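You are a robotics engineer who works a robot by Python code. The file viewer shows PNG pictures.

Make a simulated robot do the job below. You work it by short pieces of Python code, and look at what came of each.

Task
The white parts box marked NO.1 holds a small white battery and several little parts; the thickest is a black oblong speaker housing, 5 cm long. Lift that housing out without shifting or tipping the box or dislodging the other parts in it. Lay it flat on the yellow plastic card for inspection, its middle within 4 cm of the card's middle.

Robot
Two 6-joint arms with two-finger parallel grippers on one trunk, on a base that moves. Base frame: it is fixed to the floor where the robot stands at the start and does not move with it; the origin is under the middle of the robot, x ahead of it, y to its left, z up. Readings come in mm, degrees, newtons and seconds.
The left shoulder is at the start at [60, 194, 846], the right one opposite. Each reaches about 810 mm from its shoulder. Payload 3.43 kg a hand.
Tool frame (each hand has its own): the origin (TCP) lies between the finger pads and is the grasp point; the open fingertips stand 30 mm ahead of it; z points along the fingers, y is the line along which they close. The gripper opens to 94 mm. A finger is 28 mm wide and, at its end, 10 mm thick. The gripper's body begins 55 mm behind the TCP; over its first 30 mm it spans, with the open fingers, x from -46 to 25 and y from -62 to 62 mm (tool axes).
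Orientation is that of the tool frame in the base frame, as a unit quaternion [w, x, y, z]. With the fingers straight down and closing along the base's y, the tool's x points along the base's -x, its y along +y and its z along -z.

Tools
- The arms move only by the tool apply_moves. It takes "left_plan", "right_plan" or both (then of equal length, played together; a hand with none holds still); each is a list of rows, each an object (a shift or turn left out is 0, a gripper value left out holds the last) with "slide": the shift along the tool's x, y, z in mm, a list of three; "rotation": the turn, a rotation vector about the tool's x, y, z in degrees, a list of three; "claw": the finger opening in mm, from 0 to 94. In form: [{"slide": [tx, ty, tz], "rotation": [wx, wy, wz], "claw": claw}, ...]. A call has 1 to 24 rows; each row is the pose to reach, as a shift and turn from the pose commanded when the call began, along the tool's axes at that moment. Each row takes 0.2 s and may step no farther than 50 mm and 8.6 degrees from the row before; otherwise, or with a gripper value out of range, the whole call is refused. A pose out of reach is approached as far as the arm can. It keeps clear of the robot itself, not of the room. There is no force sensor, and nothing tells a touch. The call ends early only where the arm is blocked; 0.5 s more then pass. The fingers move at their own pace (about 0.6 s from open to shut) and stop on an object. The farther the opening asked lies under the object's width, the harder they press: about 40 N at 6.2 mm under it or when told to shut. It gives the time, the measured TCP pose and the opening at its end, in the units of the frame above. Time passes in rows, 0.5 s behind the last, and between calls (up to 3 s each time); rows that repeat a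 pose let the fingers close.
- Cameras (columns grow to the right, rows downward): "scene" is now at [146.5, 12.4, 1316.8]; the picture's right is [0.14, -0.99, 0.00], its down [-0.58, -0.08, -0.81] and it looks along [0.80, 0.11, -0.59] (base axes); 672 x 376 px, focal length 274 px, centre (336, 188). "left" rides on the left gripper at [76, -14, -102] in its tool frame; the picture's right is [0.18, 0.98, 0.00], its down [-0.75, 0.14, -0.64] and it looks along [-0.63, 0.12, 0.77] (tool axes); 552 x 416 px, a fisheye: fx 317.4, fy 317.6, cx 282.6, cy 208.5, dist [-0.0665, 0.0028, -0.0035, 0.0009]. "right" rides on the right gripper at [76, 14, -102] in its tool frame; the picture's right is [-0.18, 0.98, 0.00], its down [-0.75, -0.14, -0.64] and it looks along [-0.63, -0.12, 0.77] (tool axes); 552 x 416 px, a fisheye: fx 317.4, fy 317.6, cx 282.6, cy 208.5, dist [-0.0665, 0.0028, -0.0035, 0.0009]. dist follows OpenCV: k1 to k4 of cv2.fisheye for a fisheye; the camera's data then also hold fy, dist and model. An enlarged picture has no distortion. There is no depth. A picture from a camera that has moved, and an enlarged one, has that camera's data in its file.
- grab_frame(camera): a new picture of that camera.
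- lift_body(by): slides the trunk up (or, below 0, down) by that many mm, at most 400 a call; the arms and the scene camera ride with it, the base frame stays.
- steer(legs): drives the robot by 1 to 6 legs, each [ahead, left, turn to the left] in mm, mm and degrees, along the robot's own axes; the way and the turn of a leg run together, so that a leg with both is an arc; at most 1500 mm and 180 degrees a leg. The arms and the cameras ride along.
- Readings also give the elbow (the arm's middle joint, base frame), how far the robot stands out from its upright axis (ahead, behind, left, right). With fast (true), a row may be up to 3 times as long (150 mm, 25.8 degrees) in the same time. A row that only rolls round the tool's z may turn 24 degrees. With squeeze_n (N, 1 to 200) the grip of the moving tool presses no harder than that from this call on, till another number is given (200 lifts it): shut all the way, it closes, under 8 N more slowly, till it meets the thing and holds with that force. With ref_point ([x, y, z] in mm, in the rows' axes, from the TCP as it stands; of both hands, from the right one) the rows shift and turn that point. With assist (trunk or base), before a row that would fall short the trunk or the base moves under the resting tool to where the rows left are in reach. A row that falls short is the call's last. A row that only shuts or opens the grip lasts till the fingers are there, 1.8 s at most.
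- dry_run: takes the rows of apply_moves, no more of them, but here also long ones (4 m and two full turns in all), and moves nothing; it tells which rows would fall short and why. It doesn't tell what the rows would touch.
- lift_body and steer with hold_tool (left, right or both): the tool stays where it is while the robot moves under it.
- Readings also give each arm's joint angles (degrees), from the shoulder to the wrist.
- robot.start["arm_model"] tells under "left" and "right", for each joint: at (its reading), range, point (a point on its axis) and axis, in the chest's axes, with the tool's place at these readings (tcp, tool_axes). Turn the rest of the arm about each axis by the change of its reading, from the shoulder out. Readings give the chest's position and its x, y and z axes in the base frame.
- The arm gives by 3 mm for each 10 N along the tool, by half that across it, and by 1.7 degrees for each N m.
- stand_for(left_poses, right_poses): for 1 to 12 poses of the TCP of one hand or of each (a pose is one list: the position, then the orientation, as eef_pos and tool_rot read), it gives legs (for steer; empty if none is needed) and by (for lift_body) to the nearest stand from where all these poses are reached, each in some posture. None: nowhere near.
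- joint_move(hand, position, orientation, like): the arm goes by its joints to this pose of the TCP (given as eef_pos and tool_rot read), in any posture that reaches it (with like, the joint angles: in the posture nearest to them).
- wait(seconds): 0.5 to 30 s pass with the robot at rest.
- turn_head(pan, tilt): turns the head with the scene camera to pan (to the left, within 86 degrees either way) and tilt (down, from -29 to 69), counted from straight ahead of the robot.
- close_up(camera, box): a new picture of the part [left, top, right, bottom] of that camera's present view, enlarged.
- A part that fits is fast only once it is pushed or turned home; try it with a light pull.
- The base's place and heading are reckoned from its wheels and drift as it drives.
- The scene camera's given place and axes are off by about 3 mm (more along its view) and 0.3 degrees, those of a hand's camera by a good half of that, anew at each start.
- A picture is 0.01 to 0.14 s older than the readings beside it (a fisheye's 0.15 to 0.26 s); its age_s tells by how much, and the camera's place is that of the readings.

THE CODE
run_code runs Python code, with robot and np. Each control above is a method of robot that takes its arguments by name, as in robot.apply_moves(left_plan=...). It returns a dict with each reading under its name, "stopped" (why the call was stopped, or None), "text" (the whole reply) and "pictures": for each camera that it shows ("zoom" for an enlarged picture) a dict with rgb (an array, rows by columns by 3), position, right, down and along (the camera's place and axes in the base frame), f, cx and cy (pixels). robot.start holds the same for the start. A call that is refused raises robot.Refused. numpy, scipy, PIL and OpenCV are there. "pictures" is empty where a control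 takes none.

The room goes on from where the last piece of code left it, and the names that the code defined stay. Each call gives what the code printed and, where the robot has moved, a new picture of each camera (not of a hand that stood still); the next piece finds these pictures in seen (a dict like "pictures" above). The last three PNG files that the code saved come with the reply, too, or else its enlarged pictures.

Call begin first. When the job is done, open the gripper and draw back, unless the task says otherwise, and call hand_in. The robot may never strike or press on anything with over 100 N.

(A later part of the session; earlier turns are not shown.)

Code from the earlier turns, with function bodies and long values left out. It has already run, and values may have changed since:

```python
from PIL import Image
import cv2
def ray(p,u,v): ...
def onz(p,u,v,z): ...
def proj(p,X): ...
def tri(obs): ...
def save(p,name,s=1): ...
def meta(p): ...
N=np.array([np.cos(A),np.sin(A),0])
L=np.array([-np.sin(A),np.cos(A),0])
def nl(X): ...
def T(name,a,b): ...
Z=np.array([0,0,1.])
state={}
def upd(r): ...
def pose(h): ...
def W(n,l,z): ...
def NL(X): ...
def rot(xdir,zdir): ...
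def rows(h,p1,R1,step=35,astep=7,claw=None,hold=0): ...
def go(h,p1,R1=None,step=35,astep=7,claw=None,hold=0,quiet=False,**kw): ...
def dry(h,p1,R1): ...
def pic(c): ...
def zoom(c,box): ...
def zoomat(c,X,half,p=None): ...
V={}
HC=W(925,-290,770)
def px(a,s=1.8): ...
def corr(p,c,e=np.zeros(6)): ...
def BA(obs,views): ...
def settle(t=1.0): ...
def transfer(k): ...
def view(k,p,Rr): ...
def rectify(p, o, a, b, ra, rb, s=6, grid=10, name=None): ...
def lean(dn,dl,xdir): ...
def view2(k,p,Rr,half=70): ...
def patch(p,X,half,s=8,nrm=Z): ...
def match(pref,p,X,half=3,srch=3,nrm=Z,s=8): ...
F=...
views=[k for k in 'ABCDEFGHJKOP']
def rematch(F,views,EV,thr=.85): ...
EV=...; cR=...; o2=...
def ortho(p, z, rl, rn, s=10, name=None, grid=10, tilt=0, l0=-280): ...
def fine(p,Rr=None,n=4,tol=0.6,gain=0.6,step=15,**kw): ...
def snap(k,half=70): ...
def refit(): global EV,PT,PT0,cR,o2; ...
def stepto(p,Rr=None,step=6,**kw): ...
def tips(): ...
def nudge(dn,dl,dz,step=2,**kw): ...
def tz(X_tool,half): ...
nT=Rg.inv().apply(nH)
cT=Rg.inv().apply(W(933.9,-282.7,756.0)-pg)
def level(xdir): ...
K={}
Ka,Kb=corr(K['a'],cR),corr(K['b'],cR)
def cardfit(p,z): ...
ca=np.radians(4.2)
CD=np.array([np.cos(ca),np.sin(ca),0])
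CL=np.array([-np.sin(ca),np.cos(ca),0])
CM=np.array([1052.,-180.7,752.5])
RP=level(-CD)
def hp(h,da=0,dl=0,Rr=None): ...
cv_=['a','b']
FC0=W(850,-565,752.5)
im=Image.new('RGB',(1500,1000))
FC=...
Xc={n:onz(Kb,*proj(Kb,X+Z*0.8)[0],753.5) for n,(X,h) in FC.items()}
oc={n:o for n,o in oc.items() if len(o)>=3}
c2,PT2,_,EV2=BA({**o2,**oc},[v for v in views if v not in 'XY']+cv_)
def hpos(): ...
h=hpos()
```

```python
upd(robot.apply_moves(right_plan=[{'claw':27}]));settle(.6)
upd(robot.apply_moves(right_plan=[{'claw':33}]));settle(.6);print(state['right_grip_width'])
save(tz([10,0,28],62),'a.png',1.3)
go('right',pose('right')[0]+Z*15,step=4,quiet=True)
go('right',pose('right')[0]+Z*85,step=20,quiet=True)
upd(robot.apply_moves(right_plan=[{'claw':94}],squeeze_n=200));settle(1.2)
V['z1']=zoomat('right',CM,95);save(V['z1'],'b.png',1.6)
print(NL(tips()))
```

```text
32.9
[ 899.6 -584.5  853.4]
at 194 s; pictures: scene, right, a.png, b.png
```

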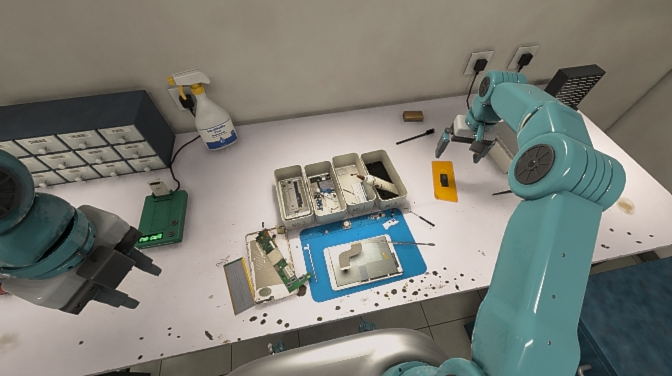

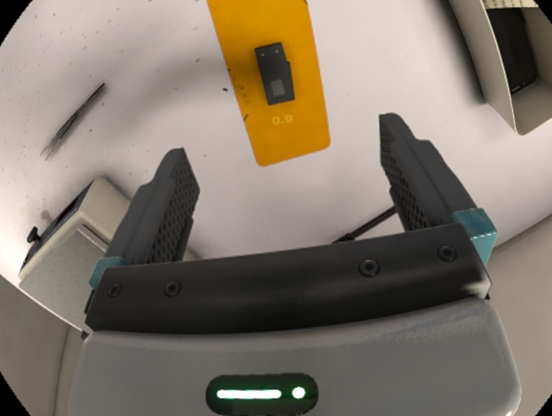

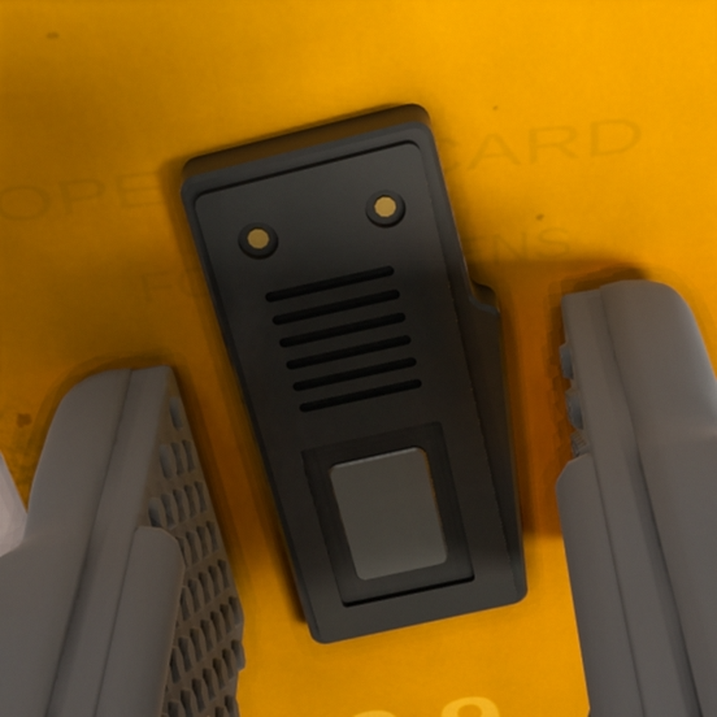

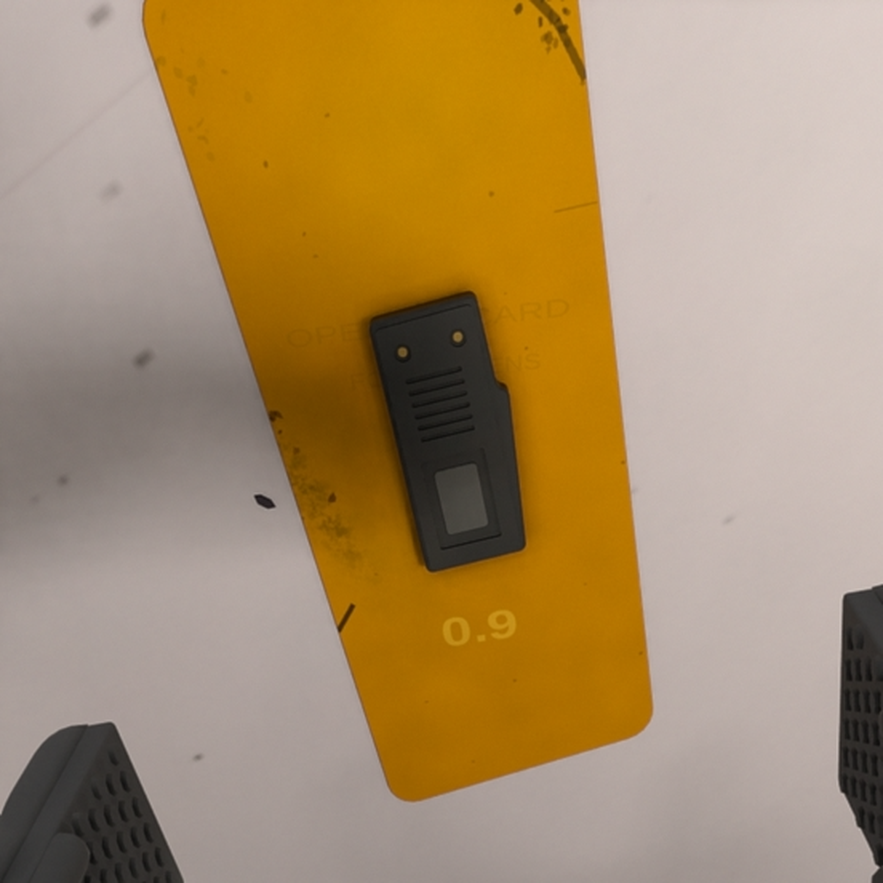

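```python
qz=corr(V['z1'],cR)
hc=np.mean([onz(qz,*px(a,1.6),756) for a in[(371,320),(475,297),(526,548),(428,572)]],0)
go('right',W(870,-570,970),rot(-N,-Z),step=25,quiet=True);settle(1.2)
zc=corr(zoomat('right',CM,100),cR);cf=cardfit(zc,751.7);print('card',cf,'housing',hc,'offset',np.linalg.norm(hc[:2]-cf[0]))
go('right',W(927,-288,961),rot(L,-Z),quiet=True);settle(1.5)
ze=corr(zoomat('right',HC,85),cR);QB=corr(V['B'],cR,EV['B'])
for n in ['stripsq','bar1','bar2','txt1','txt2','green','shield','flex']:
    X,h,nr=F[n];uv,sc=match(QB,ze,X,h,4,nr)
    print(n,None if uv is None else (NL(onz(ze,*uv,X[2])-X)[:2],round(float(sc),2)))
im=Image.new('RGB',(1400,1000))
im.paste(ortho(QB,755,(-240,-340),(850,992),s=7),(0,0));im.paste(ortho(ze,755,(-240,-340),(850,992),s=7),(700,0));im.save('a.png')
go('right',W(740,-480,1080),rot(-N,-Z));settle(1)
save(zoomat('scene',W(910,-420,770),55),'b.png',1.8)
```

```text
card ((1053.963623046875, -180.70726013183594), (160.8274688720703, 67.74005889892578), 4.125905990600586) housing [1048.8 -180.3  756. ] offset 5.133302837140711
stripsq (array([-1.2, -1.6]), 0.99)
bar1 (array([-1.2, -1.6]), 0.96)
bar2 (array([-1.2, -1.5]), 0.95)
txt1 (array([-1.2, -1.6]), 0.97)
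txt2 (array([-1.2, -1.6]), 0.98)
green (array([-1.2, -1.6]), 0.98)
shield (array([-1.2, -1.7]), 0.98)
flex (array([-1.3, -1.6]), 1.0)
right nl [ 737.3 -479.3 1081.2] err [-2.7  0.7  1.2] ang 0.48 grip 94.1 j [7.3, 6.3, 0.0, 87.9, -19.5, 83.4, -5.0]
at 206 s; pictures: scene, right, a.png, b.png
```

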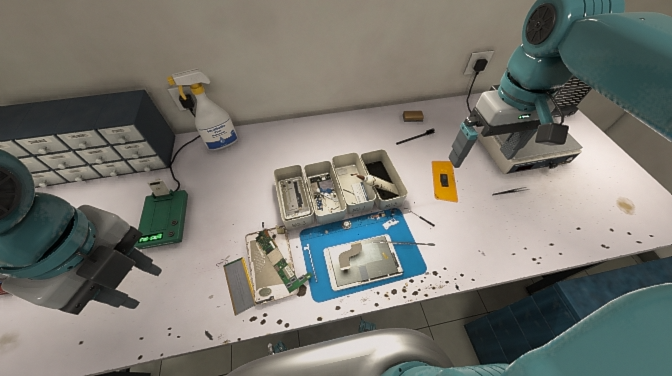

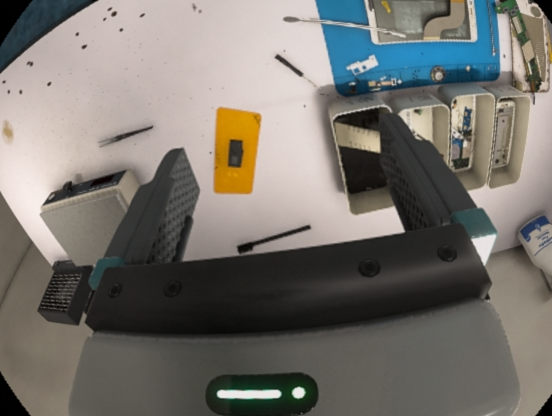

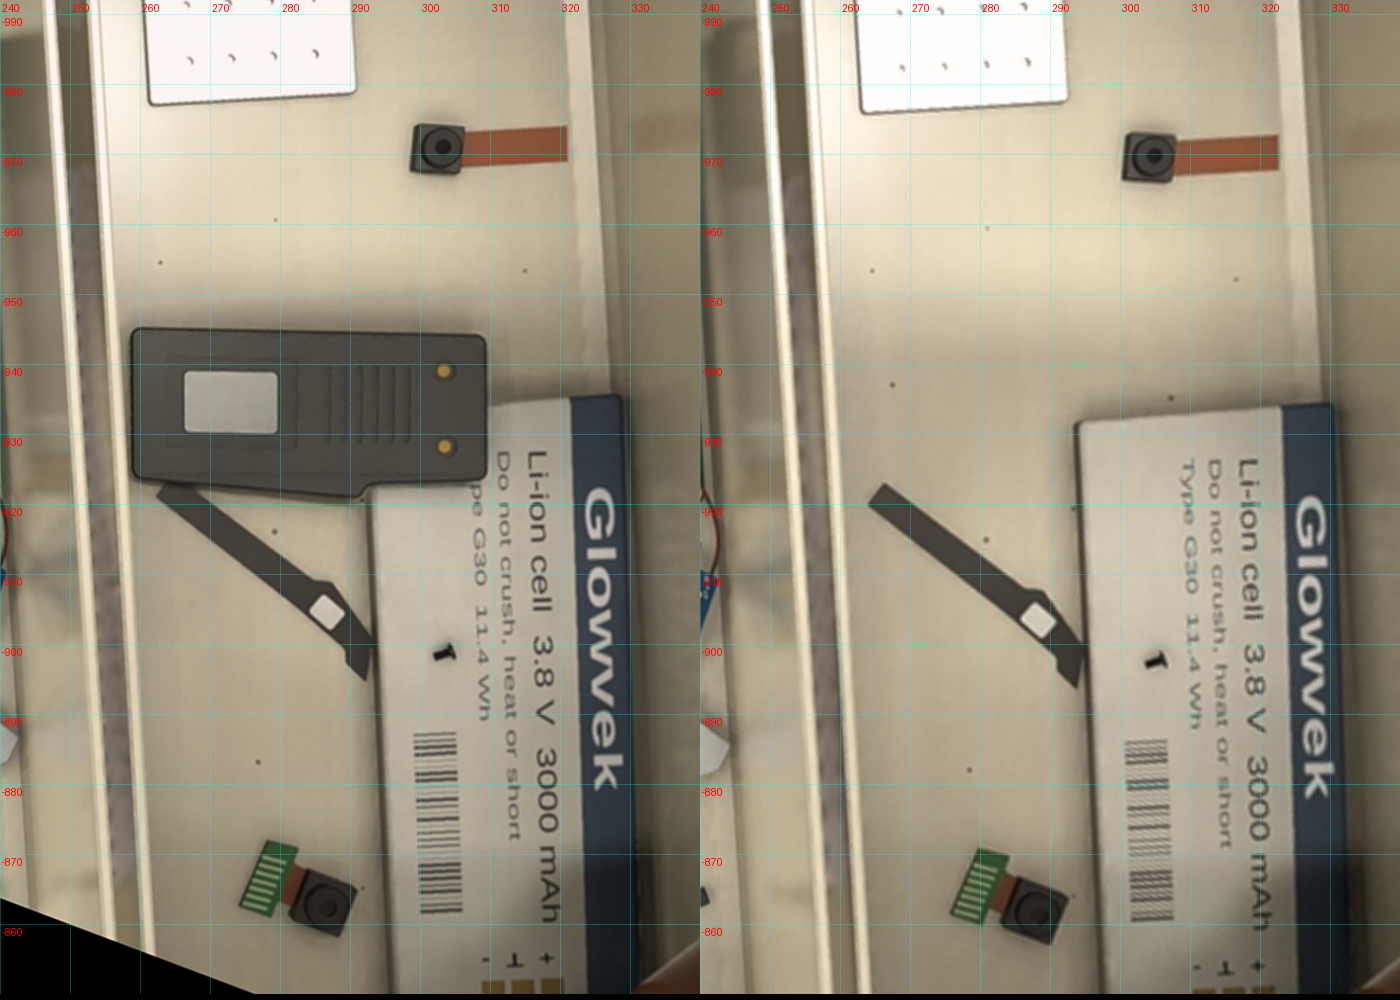

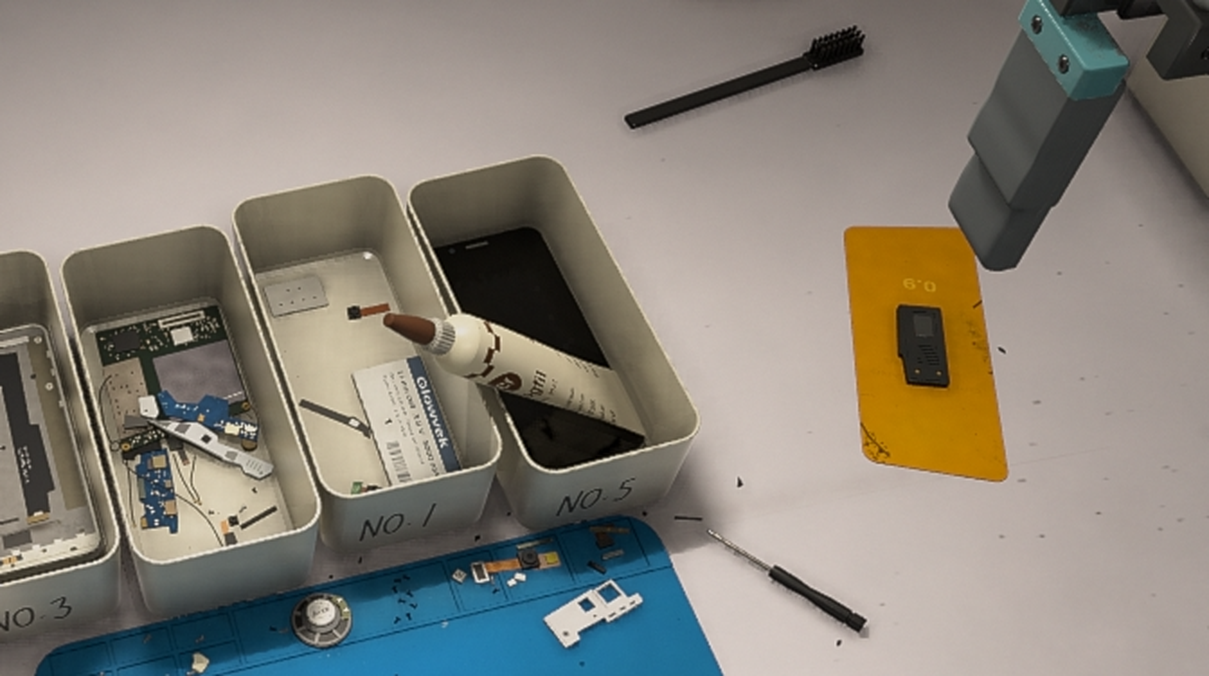

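Request:
hand_in()

```text
Handed in.
```

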